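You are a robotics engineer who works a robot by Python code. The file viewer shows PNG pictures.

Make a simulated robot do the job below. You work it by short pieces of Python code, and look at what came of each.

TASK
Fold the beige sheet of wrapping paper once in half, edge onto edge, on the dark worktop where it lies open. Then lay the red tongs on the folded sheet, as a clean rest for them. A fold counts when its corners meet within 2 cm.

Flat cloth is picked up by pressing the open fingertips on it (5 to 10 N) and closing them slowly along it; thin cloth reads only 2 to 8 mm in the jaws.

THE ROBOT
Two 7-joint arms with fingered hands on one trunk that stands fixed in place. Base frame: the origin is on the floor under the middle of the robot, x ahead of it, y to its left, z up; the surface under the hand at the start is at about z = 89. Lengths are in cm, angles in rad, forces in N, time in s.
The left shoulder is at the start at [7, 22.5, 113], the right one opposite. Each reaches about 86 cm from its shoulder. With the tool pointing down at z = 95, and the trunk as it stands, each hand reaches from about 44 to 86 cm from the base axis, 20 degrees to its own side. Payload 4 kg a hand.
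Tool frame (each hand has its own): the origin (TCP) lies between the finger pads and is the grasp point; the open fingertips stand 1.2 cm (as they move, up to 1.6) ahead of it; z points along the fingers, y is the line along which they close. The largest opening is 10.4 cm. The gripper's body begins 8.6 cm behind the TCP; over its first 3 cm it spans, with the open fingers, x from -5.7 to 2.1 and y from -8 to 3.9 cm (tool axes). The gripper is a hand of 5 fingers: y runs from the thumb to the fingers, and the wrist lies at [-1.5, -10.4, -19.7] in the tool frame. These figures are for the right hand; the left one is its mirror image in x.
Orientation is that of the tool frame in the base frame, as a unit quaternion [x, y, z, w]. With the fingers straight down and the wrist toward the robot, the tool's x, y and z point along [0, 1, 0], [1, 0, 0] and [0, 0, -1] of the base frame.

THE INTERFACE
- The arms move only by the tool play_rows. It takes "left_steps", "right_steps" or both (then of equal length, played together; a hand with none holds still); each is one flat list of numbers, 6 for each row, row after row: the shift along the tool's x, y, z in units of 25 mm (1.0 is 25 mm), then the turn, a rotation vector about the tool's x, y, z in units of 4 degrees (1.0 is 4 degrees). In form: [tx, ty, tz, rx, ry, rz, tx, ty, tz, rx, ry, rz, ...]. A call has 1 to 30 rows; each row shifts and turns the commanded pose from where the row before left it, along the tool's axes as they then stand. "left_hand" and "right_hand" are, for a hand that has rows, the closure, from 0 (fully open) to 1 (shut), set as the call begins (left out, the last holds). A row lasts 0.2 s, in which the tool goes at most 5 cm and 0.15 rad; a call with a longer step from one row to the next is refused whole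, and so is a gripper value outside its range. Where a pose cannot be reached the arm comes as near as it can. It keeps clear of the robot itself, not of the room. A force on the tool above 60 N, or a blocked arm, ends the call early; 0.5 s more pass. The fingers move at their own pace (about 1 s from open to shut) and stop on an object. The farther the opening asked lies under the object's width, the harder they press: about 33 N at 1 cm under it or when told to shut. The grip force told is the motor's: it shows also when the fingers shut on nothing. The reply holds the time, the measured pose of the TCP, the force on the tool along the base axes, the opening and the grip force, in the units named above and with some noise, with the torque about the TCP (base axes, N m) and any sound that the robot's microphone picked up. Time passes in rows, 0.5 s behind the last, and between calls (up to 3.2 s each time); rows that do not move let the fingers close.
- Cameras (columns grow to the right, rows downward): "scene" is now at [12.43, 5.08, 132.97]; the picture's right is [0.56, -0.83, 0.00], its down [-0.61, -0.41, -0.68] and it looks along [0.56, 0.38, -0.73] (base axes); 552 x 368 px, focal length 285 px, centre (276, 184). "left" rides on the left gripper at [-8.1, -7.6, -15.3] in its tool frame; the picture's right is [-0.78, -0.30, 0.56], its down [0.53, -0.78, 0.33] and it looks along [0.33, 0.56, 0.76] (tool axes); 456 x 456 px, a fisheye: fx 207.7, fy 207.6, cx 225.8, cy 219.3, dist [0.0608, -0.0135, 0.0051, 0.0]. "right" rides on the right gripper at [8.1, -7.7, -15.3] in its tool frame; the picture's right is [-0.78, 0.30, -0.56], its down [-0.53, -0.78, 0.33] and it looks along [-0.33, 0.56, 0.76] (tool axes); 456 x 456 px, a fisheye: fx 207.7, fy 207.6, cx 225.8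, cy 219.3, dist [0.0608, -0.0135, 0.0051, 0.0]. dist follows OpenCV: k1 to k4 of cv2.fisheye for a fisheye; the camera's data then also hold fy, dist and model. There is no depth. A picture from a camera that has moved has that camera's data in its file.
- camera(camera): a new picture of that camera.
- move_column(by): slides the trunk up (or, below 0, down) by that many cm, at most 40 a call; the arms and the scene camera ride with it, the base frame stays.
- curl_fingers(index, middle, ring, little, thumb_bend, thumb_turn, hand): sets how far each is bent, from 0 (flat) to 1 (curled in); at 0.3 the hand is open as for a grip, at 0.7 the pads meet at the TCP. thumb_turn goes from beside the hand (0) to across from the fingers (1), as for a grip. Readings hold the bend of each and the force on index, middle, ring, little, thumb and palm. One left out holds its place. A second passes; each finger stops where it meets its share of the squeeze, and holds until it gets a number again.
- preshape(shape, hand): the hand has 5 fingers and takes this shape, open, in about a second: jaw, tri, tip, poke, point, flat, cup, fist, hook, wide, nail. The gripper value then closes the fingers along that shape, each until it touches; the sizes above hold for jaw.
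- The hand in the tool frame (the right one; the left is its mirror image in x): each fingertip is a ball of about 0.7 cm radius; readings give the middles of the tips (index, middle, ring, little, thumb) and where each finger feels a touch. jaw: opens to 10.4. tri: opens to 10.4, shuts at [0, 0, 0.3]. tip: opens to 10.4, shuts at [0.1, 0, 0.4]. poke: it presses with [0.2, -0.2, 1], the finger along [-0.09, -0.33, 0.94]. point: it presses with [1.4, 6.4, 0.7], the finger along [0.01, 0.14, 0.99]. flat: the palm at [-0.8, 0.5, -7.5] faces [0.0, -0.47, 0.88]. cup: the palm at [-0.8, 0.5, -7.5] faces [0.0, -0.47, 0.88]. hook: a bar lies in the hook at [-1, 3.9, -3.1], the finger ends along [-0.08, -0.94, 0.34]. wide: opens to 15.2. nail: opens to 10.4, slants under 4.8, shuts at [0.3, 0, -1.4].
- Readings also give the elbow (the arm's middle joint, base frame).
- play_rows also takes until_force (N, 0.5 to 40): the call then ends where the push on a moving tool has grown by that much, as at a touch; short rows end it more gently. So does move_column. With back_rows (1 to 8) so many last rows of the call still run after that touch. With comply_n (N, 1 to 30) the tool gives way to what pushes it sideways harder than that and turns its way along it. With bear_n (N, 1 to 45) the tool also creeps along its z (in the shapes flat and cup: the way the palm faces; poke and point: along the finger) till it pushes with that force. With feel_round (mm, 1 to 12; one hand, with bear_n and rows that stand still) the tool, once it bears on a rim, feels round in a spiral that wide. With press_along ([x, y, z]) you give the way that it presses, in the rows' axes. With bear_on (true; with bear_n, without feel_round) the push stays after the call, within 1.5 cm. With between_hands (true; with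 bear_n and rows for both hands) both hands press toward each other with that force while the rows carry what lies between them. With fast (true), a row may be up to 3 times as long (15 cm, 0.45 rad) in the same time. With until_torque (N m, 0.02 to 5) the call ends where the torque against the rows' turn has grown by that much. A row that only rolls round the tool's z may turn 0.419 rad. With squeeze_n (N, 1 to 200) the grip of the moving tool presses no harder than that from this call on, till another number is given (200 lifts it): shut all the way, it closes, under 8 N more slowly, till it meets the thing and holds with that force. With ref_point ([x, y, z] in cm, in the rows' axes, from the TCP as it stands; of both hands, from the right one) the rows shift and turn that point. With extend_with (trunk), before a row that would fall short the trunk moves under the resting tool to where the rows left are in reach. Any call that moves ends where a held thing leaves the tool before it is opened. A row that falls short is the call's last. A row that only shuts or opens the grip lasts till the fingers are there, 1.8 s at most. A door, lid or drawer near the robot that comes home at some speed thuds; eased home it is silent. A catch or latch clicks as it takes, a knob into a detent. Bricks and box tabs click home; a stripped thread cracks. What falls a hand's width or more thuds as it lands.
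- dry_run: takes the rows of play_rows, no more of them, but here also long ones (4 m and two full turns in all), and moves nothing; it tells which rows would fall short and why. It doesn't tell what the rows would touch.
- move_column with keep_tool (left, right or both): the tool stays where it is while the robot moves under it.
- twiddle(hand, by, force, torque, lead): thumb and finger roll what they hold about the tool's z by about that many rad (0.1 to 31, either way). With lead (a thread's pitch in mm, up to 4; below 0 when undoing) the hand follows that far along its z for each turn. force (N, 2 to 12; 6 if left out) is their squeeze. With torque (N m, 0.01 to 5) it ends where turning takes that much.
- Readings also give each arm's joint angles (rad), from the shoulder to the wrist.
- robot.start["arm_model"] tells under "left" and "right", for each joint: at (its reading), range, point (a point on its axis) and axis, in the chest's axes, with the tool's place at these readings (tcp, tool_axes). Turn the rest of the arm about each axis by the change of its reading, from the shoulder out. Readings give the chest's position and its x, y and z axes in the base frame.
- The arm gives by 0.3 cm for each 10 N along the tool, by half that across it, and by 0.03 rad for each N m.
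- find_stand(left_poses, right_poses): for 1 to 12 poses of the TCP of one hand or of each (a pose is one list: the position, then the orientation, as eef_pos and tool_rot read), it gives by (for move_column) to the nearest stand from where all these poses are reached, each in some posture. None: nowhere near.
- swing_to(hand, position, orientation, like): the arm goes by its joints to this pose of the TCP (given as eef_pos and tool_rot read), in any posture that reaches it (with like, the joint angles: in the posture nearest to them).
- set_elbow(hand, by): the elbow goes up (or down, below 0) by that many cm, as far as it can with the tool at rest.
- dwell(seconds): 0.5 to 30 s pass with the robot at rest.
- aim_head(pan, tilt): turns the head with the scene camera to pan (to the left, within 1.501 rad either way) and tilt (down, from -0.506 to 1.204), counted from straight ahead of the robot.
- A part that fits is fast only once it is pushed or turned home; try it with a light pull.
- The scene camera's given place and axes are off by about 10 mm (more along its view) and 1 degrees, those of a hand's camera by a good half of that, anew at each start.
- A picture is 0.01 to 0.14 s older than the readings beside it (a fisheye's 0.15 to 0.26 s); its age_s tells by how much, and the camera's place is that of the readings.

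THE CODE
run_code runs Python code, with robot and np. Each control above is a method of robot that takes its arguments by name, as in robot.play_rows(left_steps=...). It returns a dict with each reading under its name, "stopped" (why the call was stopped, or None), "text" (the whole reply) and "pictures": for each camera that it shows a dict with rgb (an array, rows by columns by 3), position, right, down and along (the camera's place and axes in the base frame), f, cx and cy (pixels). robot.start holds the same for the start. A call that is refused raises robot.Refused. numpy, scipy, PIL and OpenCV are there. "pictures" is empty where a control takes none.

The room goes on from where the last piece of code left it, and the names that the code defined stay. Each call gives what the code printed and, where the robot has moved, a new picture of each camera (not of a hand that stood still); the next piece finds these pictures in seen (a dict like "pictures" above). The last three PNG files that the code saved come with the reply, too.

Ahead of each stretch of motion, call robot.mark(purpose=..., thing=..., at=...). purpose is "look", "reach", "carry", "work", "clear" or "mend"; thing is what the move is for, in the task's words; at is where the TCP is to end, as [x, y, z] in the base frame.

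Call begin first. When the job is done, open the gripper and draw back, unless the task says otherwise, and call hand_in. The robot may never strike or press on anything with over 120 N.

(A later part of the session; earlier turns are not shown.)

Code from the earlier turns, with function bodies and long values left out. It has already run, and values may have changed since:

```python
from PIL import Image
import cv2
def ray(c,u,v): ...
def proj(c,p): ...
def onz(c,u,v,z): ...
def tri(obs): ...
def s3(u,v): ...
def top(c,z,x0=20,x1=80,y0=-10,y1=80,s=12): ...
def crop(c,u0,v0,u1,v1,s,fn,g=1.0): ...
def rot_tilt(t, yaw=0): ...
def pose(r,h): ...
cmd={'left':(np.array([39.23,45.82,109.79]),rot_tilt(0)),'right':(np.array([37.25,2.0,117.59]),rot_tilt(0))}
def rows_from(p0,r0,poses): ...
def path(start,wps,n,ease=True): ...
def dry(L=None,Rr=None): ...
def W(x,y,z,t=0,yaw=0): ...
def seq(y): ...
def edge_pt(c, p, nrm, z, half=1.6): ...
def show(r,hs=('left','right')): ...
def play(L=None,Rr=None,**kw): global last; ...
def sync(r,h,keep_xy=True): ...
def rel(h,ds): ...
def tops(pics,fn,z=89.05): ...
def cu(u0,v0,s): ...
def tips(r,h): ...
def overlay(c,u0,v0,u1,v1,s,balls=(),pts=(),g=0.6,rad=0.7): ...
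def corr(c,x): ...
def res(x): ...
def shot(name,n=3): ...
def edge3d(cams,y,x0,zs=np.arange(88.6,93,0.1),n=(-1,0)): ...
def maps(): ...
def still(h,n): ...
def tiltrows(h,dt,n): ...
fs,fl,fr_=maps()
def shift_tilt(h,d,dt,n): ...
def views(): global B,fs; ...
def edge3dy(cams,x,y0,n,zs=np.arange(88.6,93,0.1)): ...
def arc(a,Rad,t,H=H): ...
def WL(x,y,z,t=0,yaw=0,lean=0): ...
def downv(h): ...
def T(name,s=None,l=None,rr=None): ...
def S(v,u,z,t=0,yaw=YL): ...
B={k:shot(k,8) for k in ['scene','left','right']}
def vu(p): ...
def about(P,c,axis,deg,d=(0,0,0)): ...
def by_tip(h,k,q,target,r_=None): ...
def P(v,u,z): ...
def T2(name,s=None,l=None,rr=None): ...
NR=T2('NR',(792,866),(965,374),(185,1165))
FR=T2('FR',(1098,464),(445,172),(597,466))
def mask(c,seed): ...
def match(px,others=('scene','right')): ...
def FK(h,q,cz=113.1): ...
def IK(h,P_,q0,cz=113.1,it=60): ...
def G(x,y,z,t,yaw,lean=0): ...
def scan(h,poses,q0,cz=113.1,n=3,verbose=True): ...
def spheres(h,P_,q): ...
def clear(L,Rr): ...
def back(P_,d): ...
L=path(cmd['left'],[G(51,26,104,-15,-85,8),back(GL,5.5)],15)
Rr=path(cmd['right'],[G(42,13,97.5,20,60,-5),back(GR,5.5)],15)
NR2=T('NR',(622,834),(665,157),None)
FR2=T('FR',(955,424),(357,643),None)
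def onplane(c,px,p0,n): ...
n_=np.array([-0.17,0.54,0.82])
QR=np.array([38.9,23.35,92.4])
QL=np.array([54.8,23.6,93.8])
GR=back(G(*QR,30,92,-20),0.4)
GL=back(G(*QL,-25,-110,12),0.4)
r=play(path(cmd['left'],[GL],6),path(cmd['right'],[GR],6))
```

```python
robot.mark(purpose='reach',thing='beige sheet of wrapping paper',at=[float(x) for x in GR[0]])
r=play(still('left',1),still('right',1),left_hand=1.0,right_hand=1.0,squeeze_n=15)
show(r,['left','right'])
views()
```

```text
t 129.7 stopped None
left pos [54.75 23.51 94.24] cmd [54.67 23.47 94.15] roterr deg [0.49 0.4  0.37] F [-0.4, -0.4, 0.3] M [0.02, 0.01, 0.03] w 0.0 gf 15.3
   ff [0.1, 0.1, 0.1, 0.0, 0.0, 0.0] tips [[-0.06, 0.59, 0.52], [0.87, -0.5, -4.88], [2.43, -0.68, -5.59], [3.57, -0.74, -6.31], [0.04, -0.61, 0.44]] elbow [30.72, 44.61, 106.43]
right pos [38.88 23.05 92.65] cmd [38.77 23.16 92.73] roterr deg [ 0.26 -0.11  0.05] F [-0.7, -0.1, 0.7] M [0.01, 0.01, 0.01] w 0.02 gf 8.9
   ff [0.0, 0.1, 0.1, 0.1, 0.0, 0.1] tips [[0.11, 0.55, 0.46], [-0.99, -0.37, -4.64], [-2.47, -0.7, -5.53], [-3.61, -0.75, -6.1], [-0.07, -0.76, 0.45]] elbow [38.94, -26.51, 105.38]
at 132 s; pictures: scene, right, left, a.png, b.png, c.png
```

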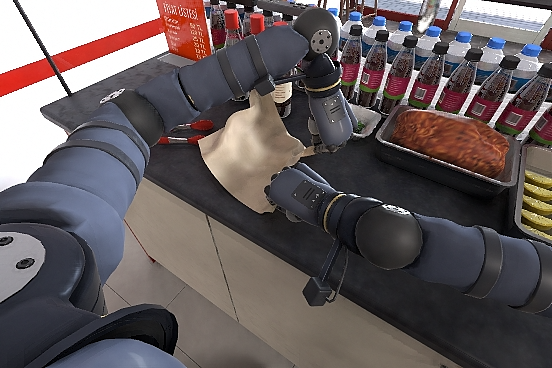

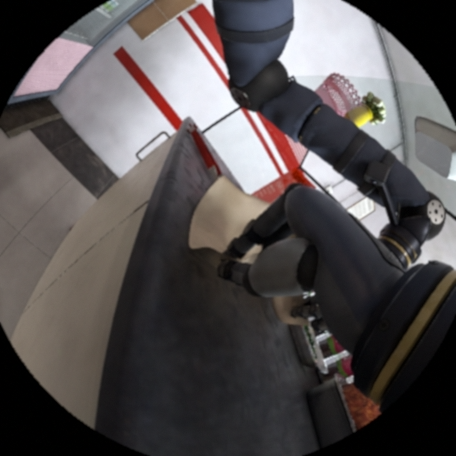

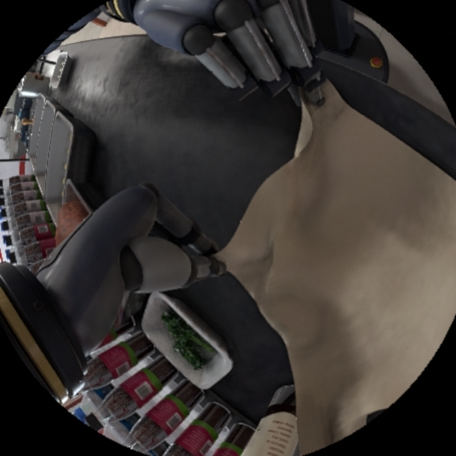

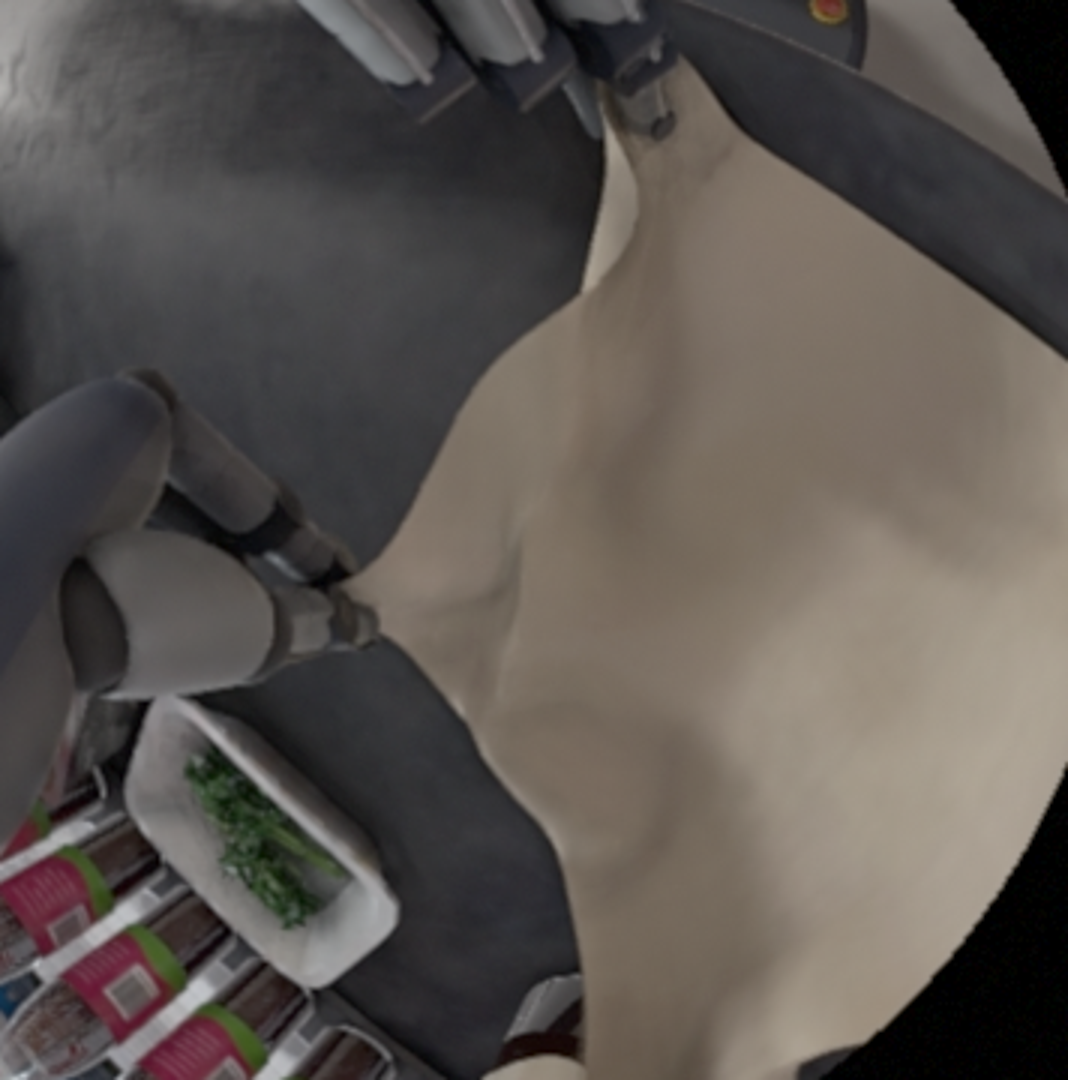

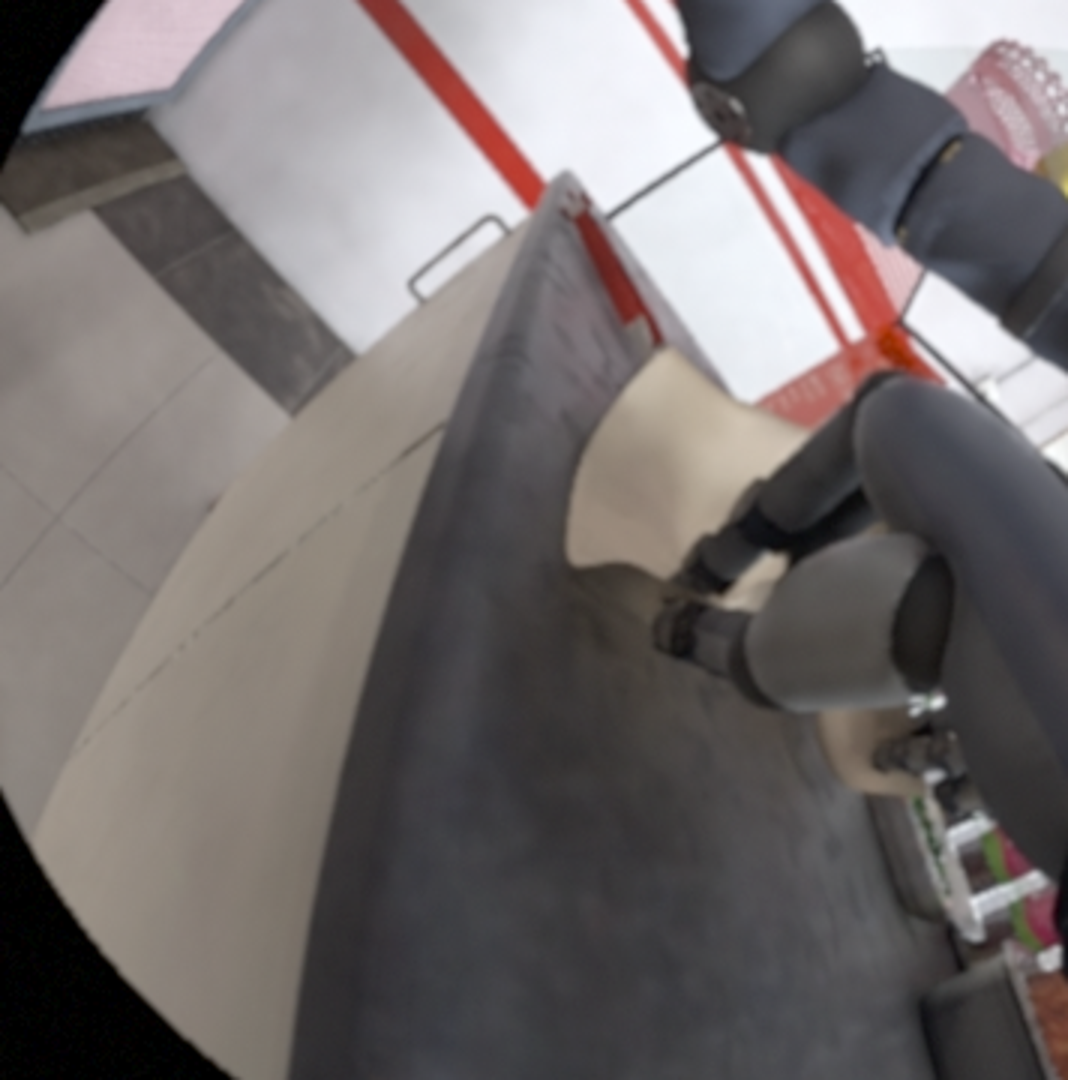

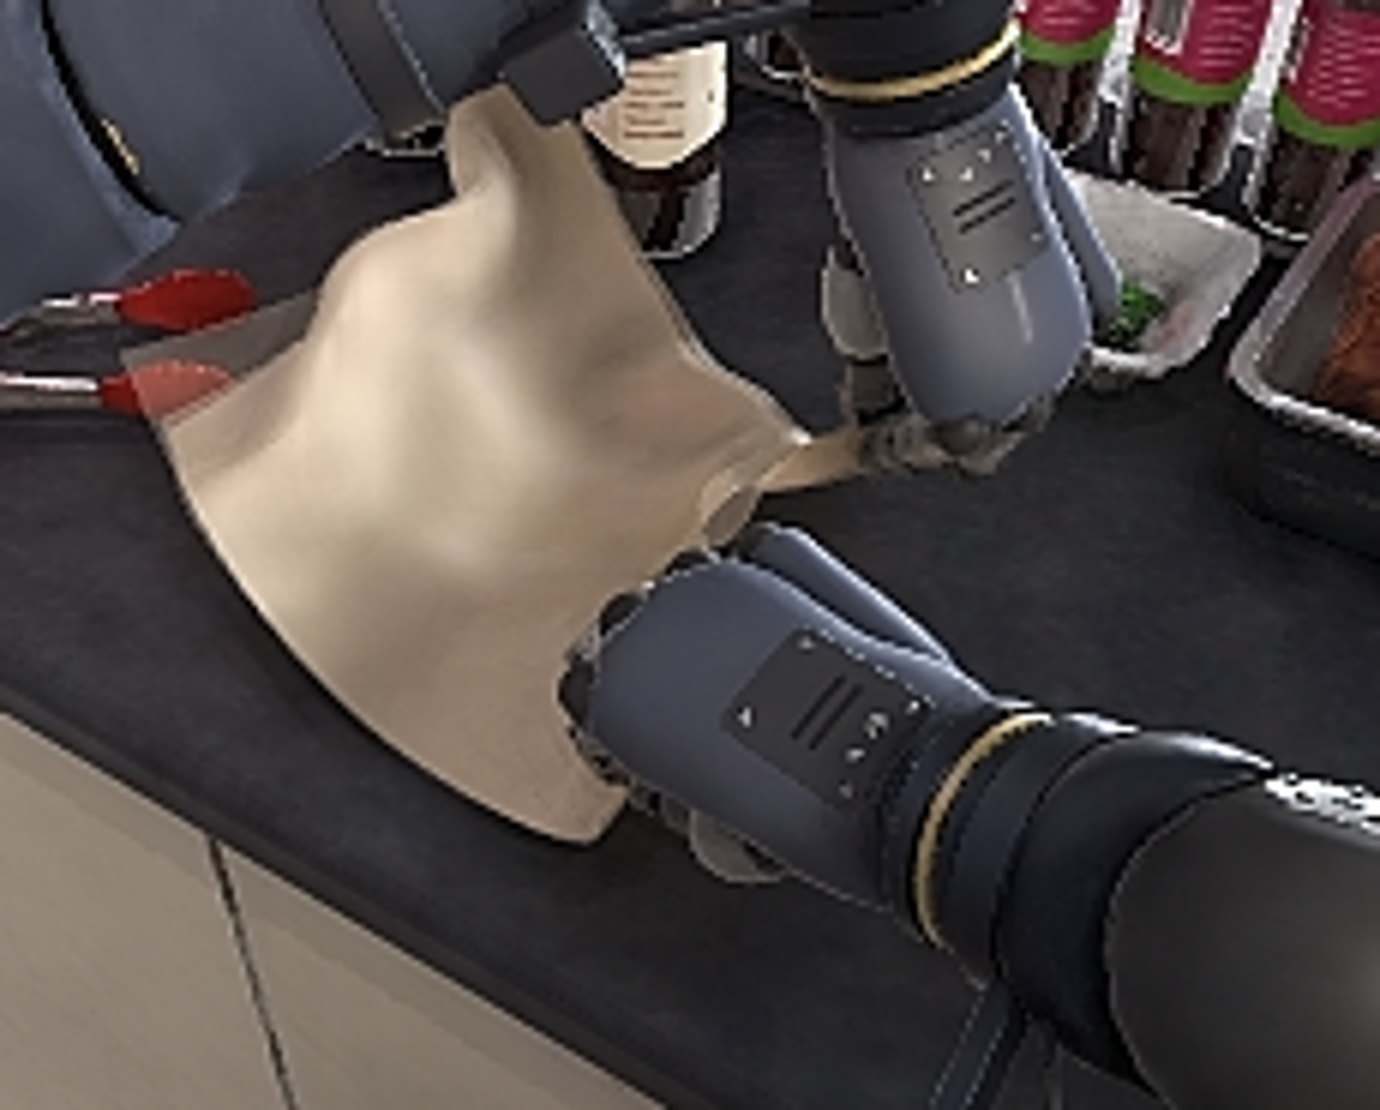

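```python
L=path(cmd['left'],[G(56.3,14,93.6,-30,-90,12)],9); Rr=path(cmd['right'],[G(37.8,14,93.6,30,90,-20)],9)
print(dry(L,Rr)); clear(L,Rr)
robot.mark(purpose='mend',thing='beige sheet of wrapping paper',at=[37.8,14,93.6])
r=play(L,Rr); show(r,['left','right'])
if not r['stopped']:
    L=rel('left',[(0.2*i,0,0) for i in range(1,19)])
    r=play(L,until_force=4); show(r,['left','right'])
cmd['left']=(pose(r,'left')[0],cmd['left'][1])
FOC=np.array([47,24,94.])
views()
```

```text
every row is in reach
left fingertips at the last pose, as now bent (base frame): [[56.2, 14.0, 93.0], [56.0, 11.2, 98.7], [57.4, 10.8, 99.8], [58.5, 10.7, 100.4], [56.6, 14.5, 93.4]]
right fingertips at the last pose, as now bent (base frame): [[38.0, 14.6, 93.3], [36.7, 10.8, 98.4], [38.0, 10.0, 99.2], [39.0, 9.5, 99.9], [38.1, 13.5, 92.8]]
gap between the arms: [7.4, 7.9, 7.6, 7.1, 6.5, 6.1, 5.7, 5.5, 5.3] 
lowest non-tip part: 92.8
t 134.2 stopped None
left pos [56.18 13.91 93.53] cmd [56.3 14.  93.6] roterr deg [0.67 0.29 0.15] F [-4.0, 0.3, 0.5] M [-0.01, -0.05, -0.02] w 0.0 gf 14.8
   ff [0.0, 0.1, 0.0, 0.0, 0.0, 0.0] tips [[-0.26, 0.34, 0.37], [0.9, -0.26, -5.82], [2.51, -0.4, -6.62], [3.71, -0.61, -7.01], [0.18, -0.45, 0.36]] elbow [36.0, 36.92, 106.86]
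right pos [38.36 13.98 93.4 ] cmd [37.8 14.  93.6] roterr deg [-0.18 -0.29 -0.36] F [5.8, 0.2, 0.7] M [0.01, 0.0, 0.01] w 0.02 gf 15.1
   ff [0.0, 0.0, 0.0, 0.1, 0.0, 0.0] tips [[0.11, 0.55, 0.46], [-0.92, -0.19, -5.88], [-2.49, -0.52, -6.53], [-3.69, -0.58, -7.02], [-0.02, -0.6, 0.42]] elbow [36.71, -35.28, 106.32]
t 135.8 stopped stopped in row 4 (left hand): the force on the tool changed by as much as was asked; the commanded pose now lies on the row's line, as far along as the tool got
left pos [56.58 14.08 93.49] cmd [59.9 14.  93.6] roterr deg [0.53 0.19 0.12] F [-3.8, -0.3, 0.0] M [-0.02, -0.02, -0.03] w 0.0 gf 15.2
   ff [0.0, 0.0, 0.0, 0.0, 0.0, 0.1] tips [[-0.26, 0.34, 0.37], [0.9, -0.26, -5.82], [2.51, -0.4, -6.62], [3.71, -0.61, -7.01], [0.18, -0.45, 0.36]] elbow [35.88, 36.77, 107.06]
right pos [38.58 13.78 93.4 ] cmd [37.8 14.  93.6] roterr deg [-0.26 -0.45 -0.65] F [2.3, -0.7, 0.6] M [0.04, -0.02, 0.03] w 0.02 gf 14.4
   ff [0.0, 0.1, 0.0, 0.0, 0.0, 0.1] tips [[0.11, 0.55, 0.46], [-0.92, -0.19, -5.88], [-2.49, -0.52, -6.53], [-3.69, -0.58, -7.02], [-0.2, -0.54, 0.29]] elbow [36.69, -35.49, 106.28]
at 139 s; pictures: scene, right, left, a.png, b.png, c.png
```

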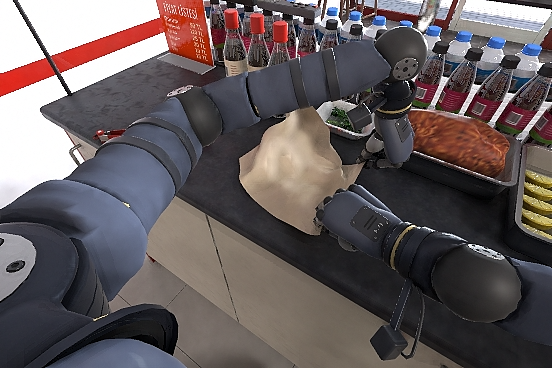

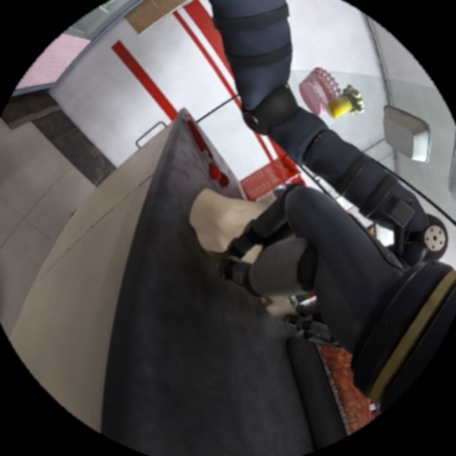

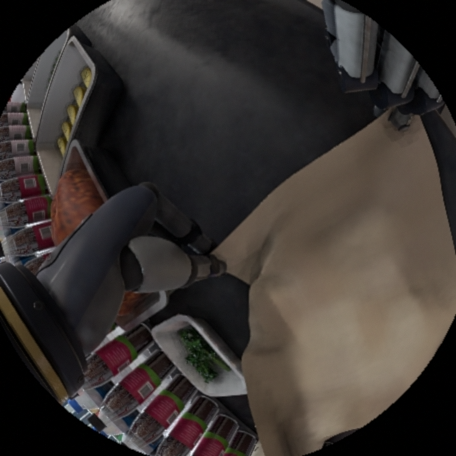

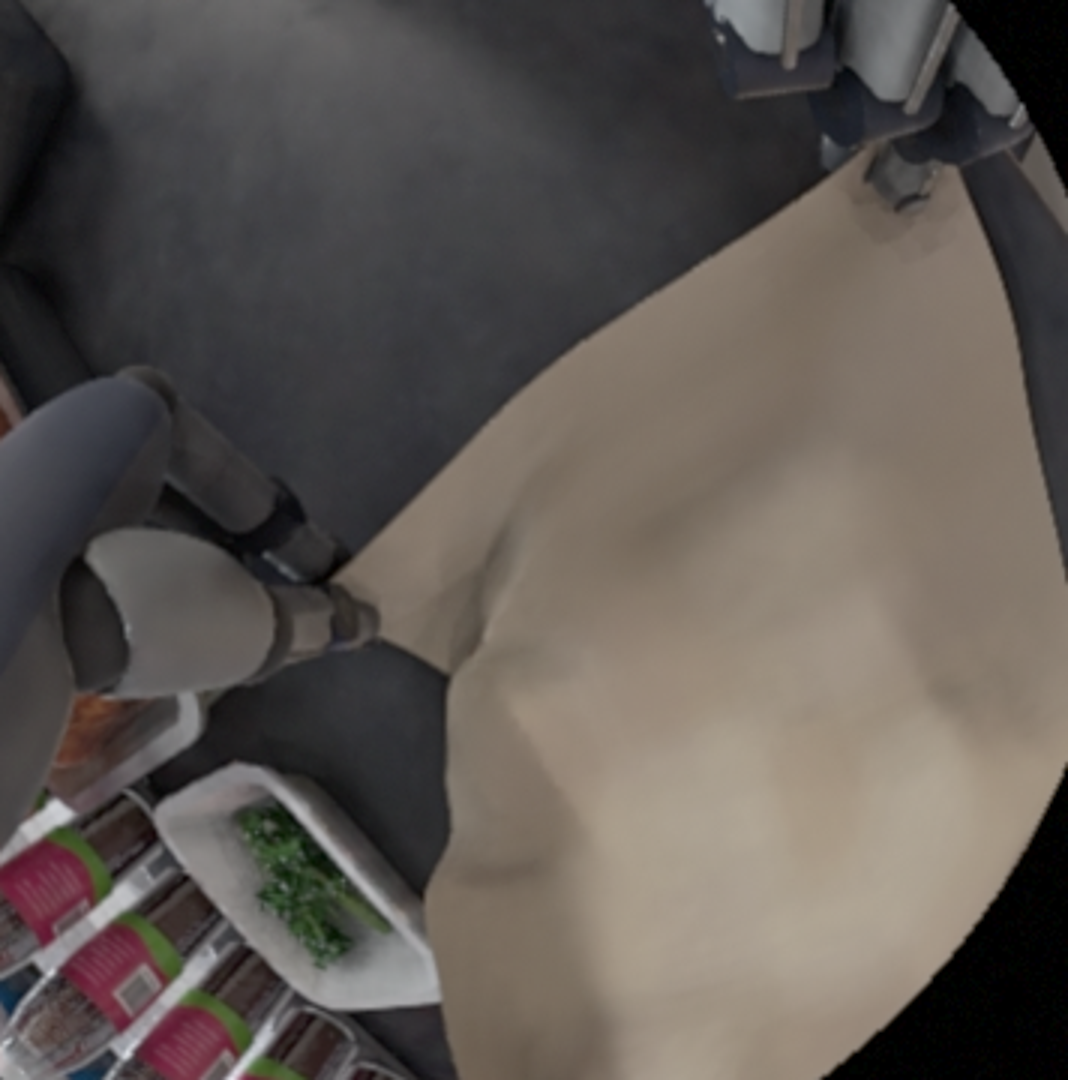

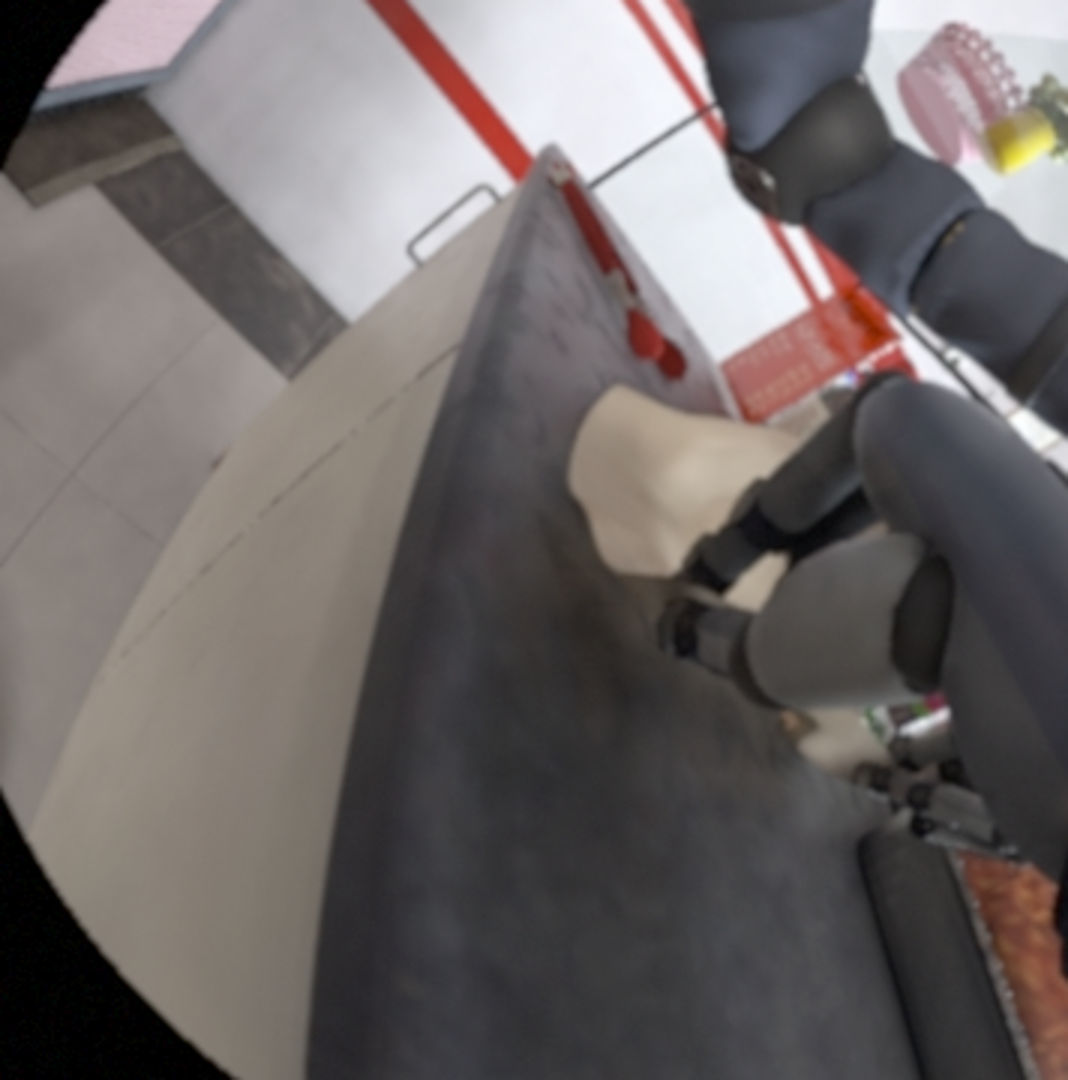

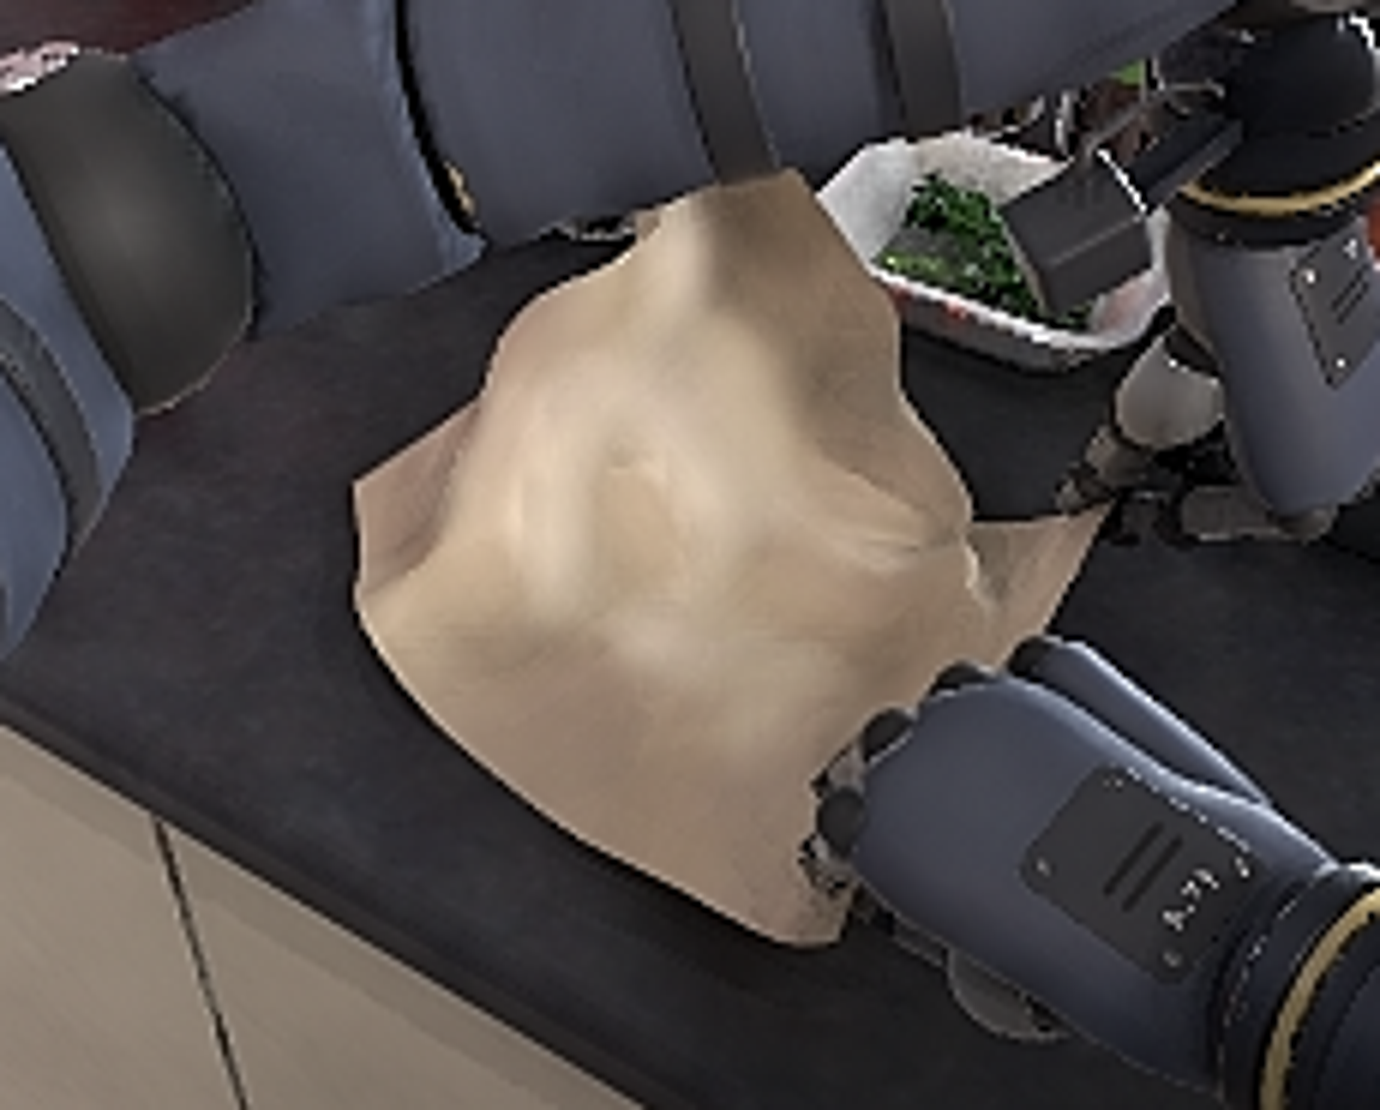

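```python
robot.mark(purpose='mend',thing='beige sheet of wrapping paper',at=[58.8,14,93.5])
L=rel('left',[(0.2*i,0,0) for i in range(1,12)])
r=play(L,still('right',11),until_force=9,squeeze_n=30); show(r,['left','right'])
cmd['left']=(pose(r,'left')[0],cmd['left'][1])
views()
```

```text
t 140.8 stopped stopped in row 7 (left hand): the force on the tool changed by as much as was asked; the commanded pose now lies on the row's line, as far along as the tool got
left pos [57.22 13.89 93.35] cmd [58.78 14.08 93.49] roterr deg [0.78 0.29 0.16] F [-3.4, -0.4, 0.3] M [0.01, -0.02, -0.02] w 0.0 gf 30.0
   ff [0.1, 0.0, 0.1, 0.1, 0.0, 0.1] tips [[-0.15, 0.23, 0.38], [0.9, -0.26, -5.82], [2.51, -0.4, -6.62], [3.71, -0.61, -7.01], [0.21, -0.27, 0.44]] elbow [36.57, 36.33, 107.26]
right pos [39.11 13.65 93.44] cmd [37.8 14.  93.6] roterr deg [-0.27 -0.86 -1.37] F [3.9, 0.0, -0.2] M [0.05, -0.01, 0.0] w 0.02 gf 30.0
   ff [0.1, 0.1, 0.0, 0.0, 0.0, 0.1] tips [[0.19, 0.37, 0.35], [-0.9, -0.28, -5.89], [-2.49, -0.52, -6.53], [-3.69, -0.58, -7.02], [-0.19, -0.41, 0.3]] elbow [36.42, -35.45, 106.22]
at 142 s; pictures: scene, right, left, a.png, b.png, c.png
```

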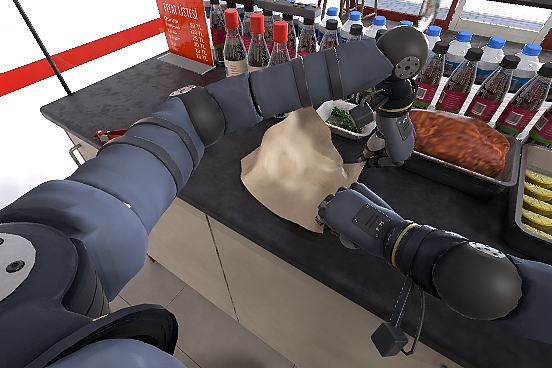

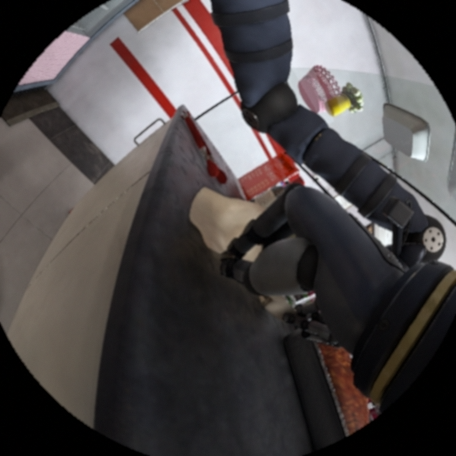

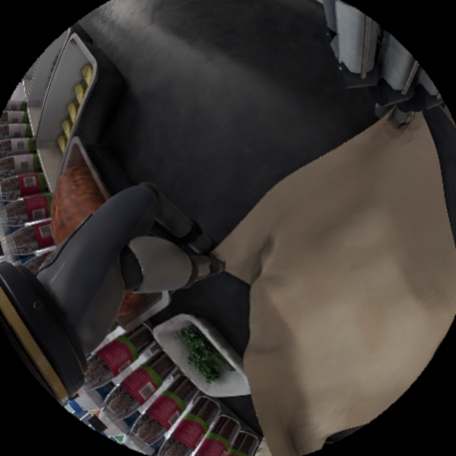

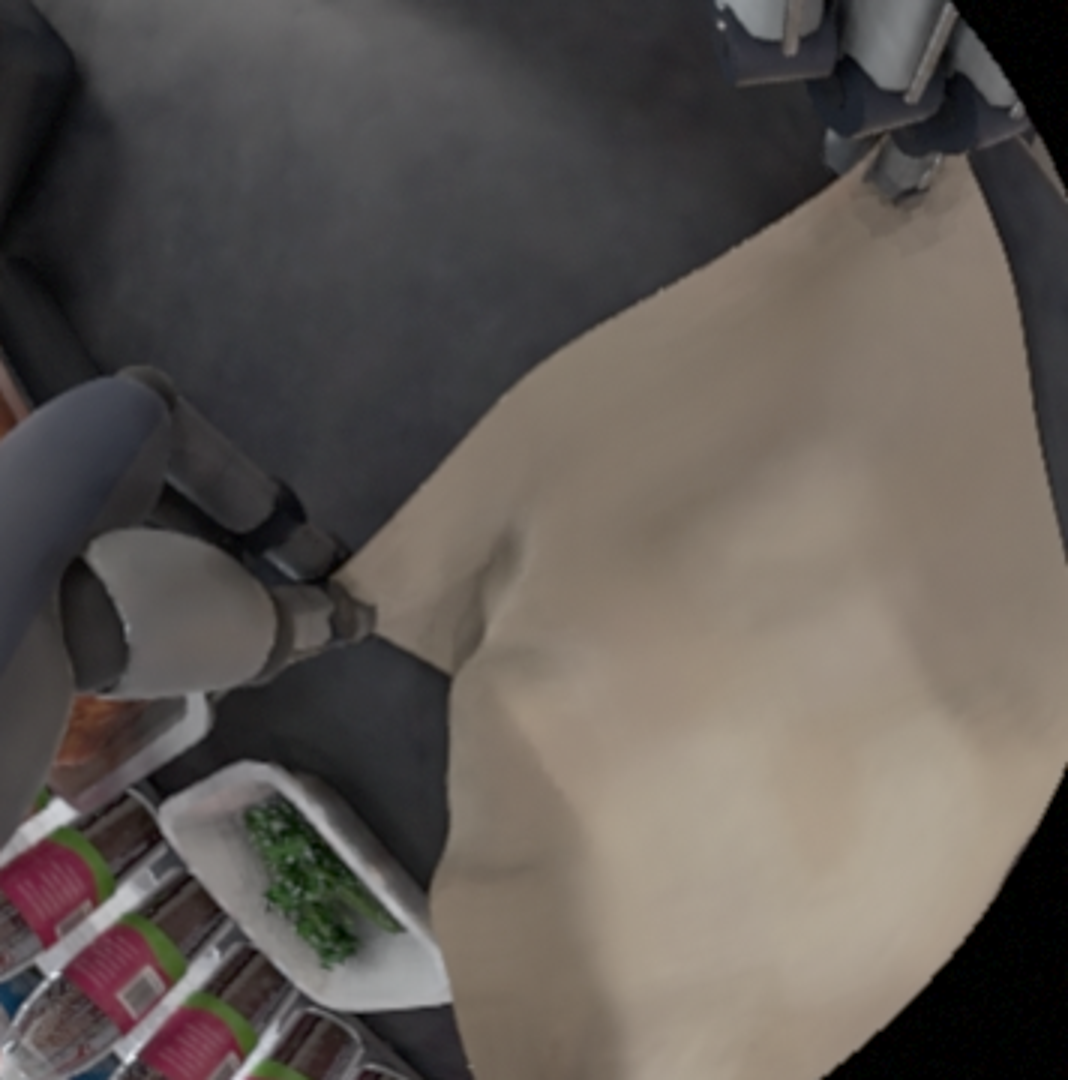

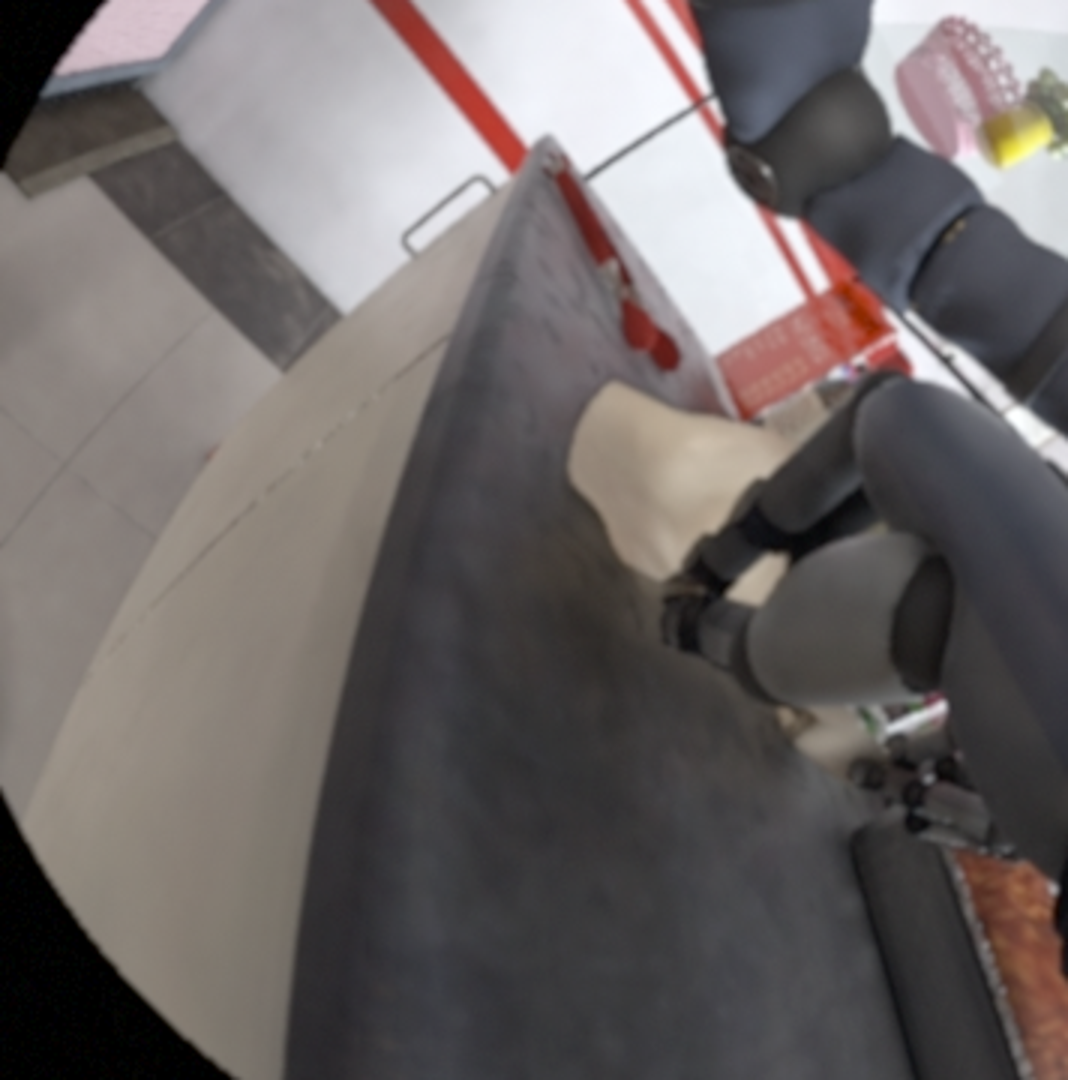

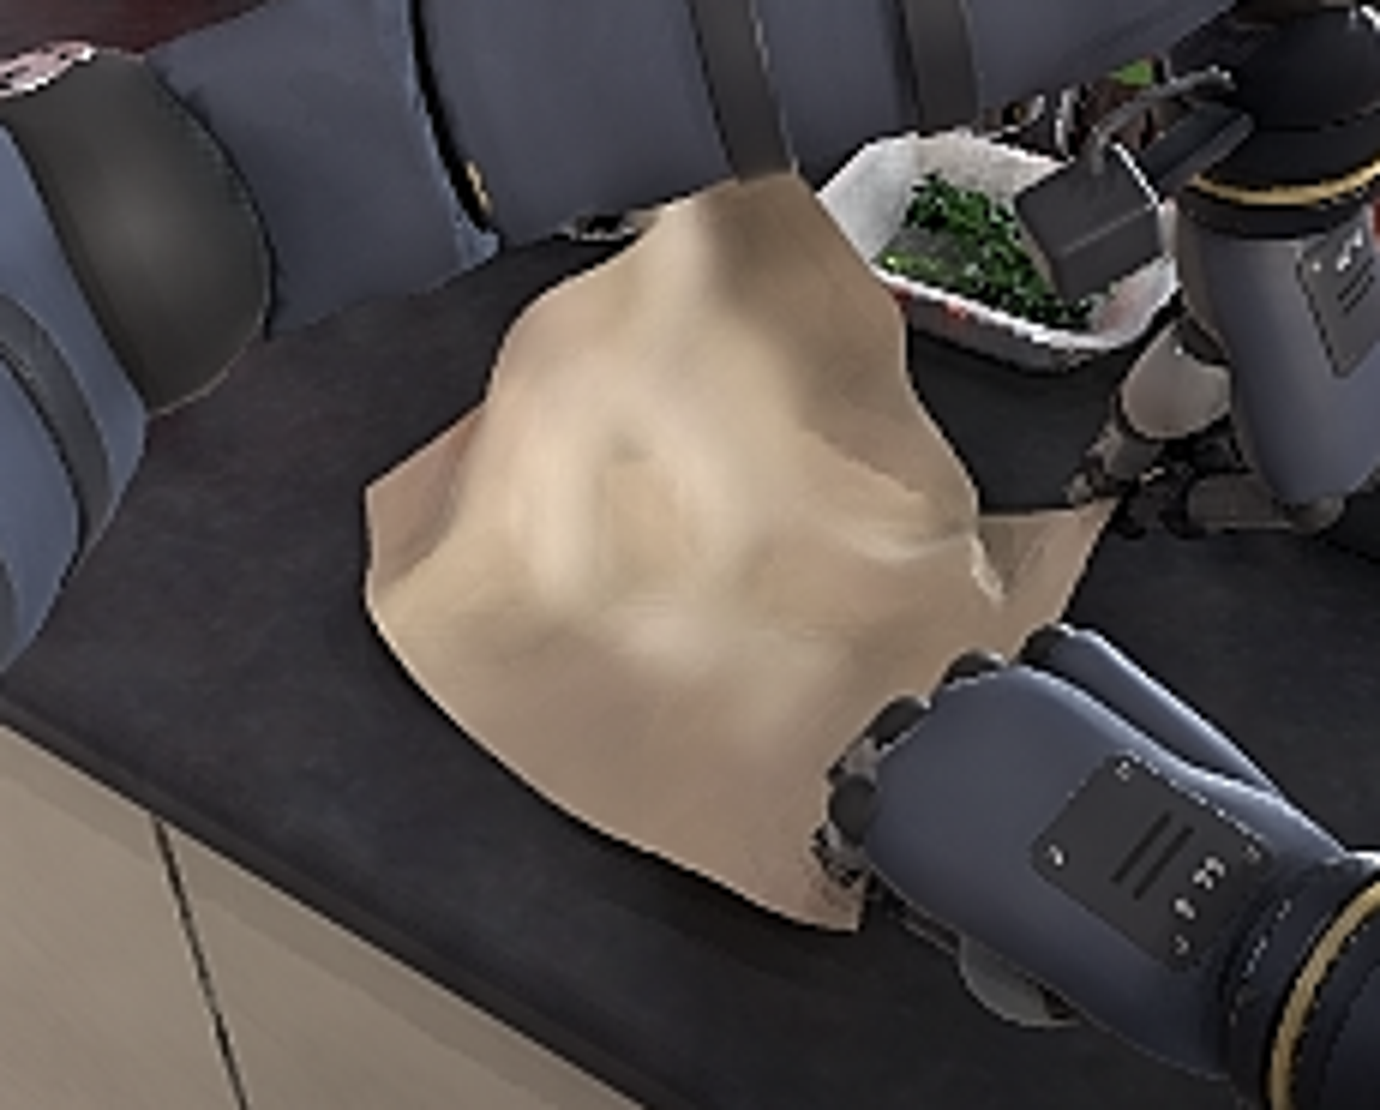

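```python
def pinch(h): t_=tips(r,h); return (t_[0]+t_[4])/2
pl,pr_=pinch('left'),pinch('right'); print(pl,pr_,np.linalg.norm(pl-pr_))
B={k:shot(k,4) for k in ['scene','left','right']}
def draw(c,box,s,fn,lines,g=0.7):
    u0,v0,u1,v1=box
    a=(255*(c['rgb'][v0:v1,u0:u1]/255.)**g).astype(np.uint8)
    im=np.array(Image.fromarray(a).resize(((u1-u0)*s,(v1-v0)*s),Image.BICUBIC))
    for ln,col in lines:
        for q in (proj(c,ln)-[u0,v0]+0.5)*s: cv2.circle(im,(int(q[0]),int(q[1])),2,col,-1)
    Image.fromarray(im).save(fn)
ln=[(np.linspace(pl,pr_,19),(0,255,0))]
draw(B['left'],(180,70,456,346),4,'a.png',ln); draw(B['right'],(180,170,340,350),6,'b.png',ln); draw(B['scene'],(290,130,400,240),10,'c.png',ln,1.0)
```

```text
[57.33 14.11 93.02] [39.23 13.78 93.17] 18.10743102565626
at 142 s; pictures: a.png, b.png, c.png
```

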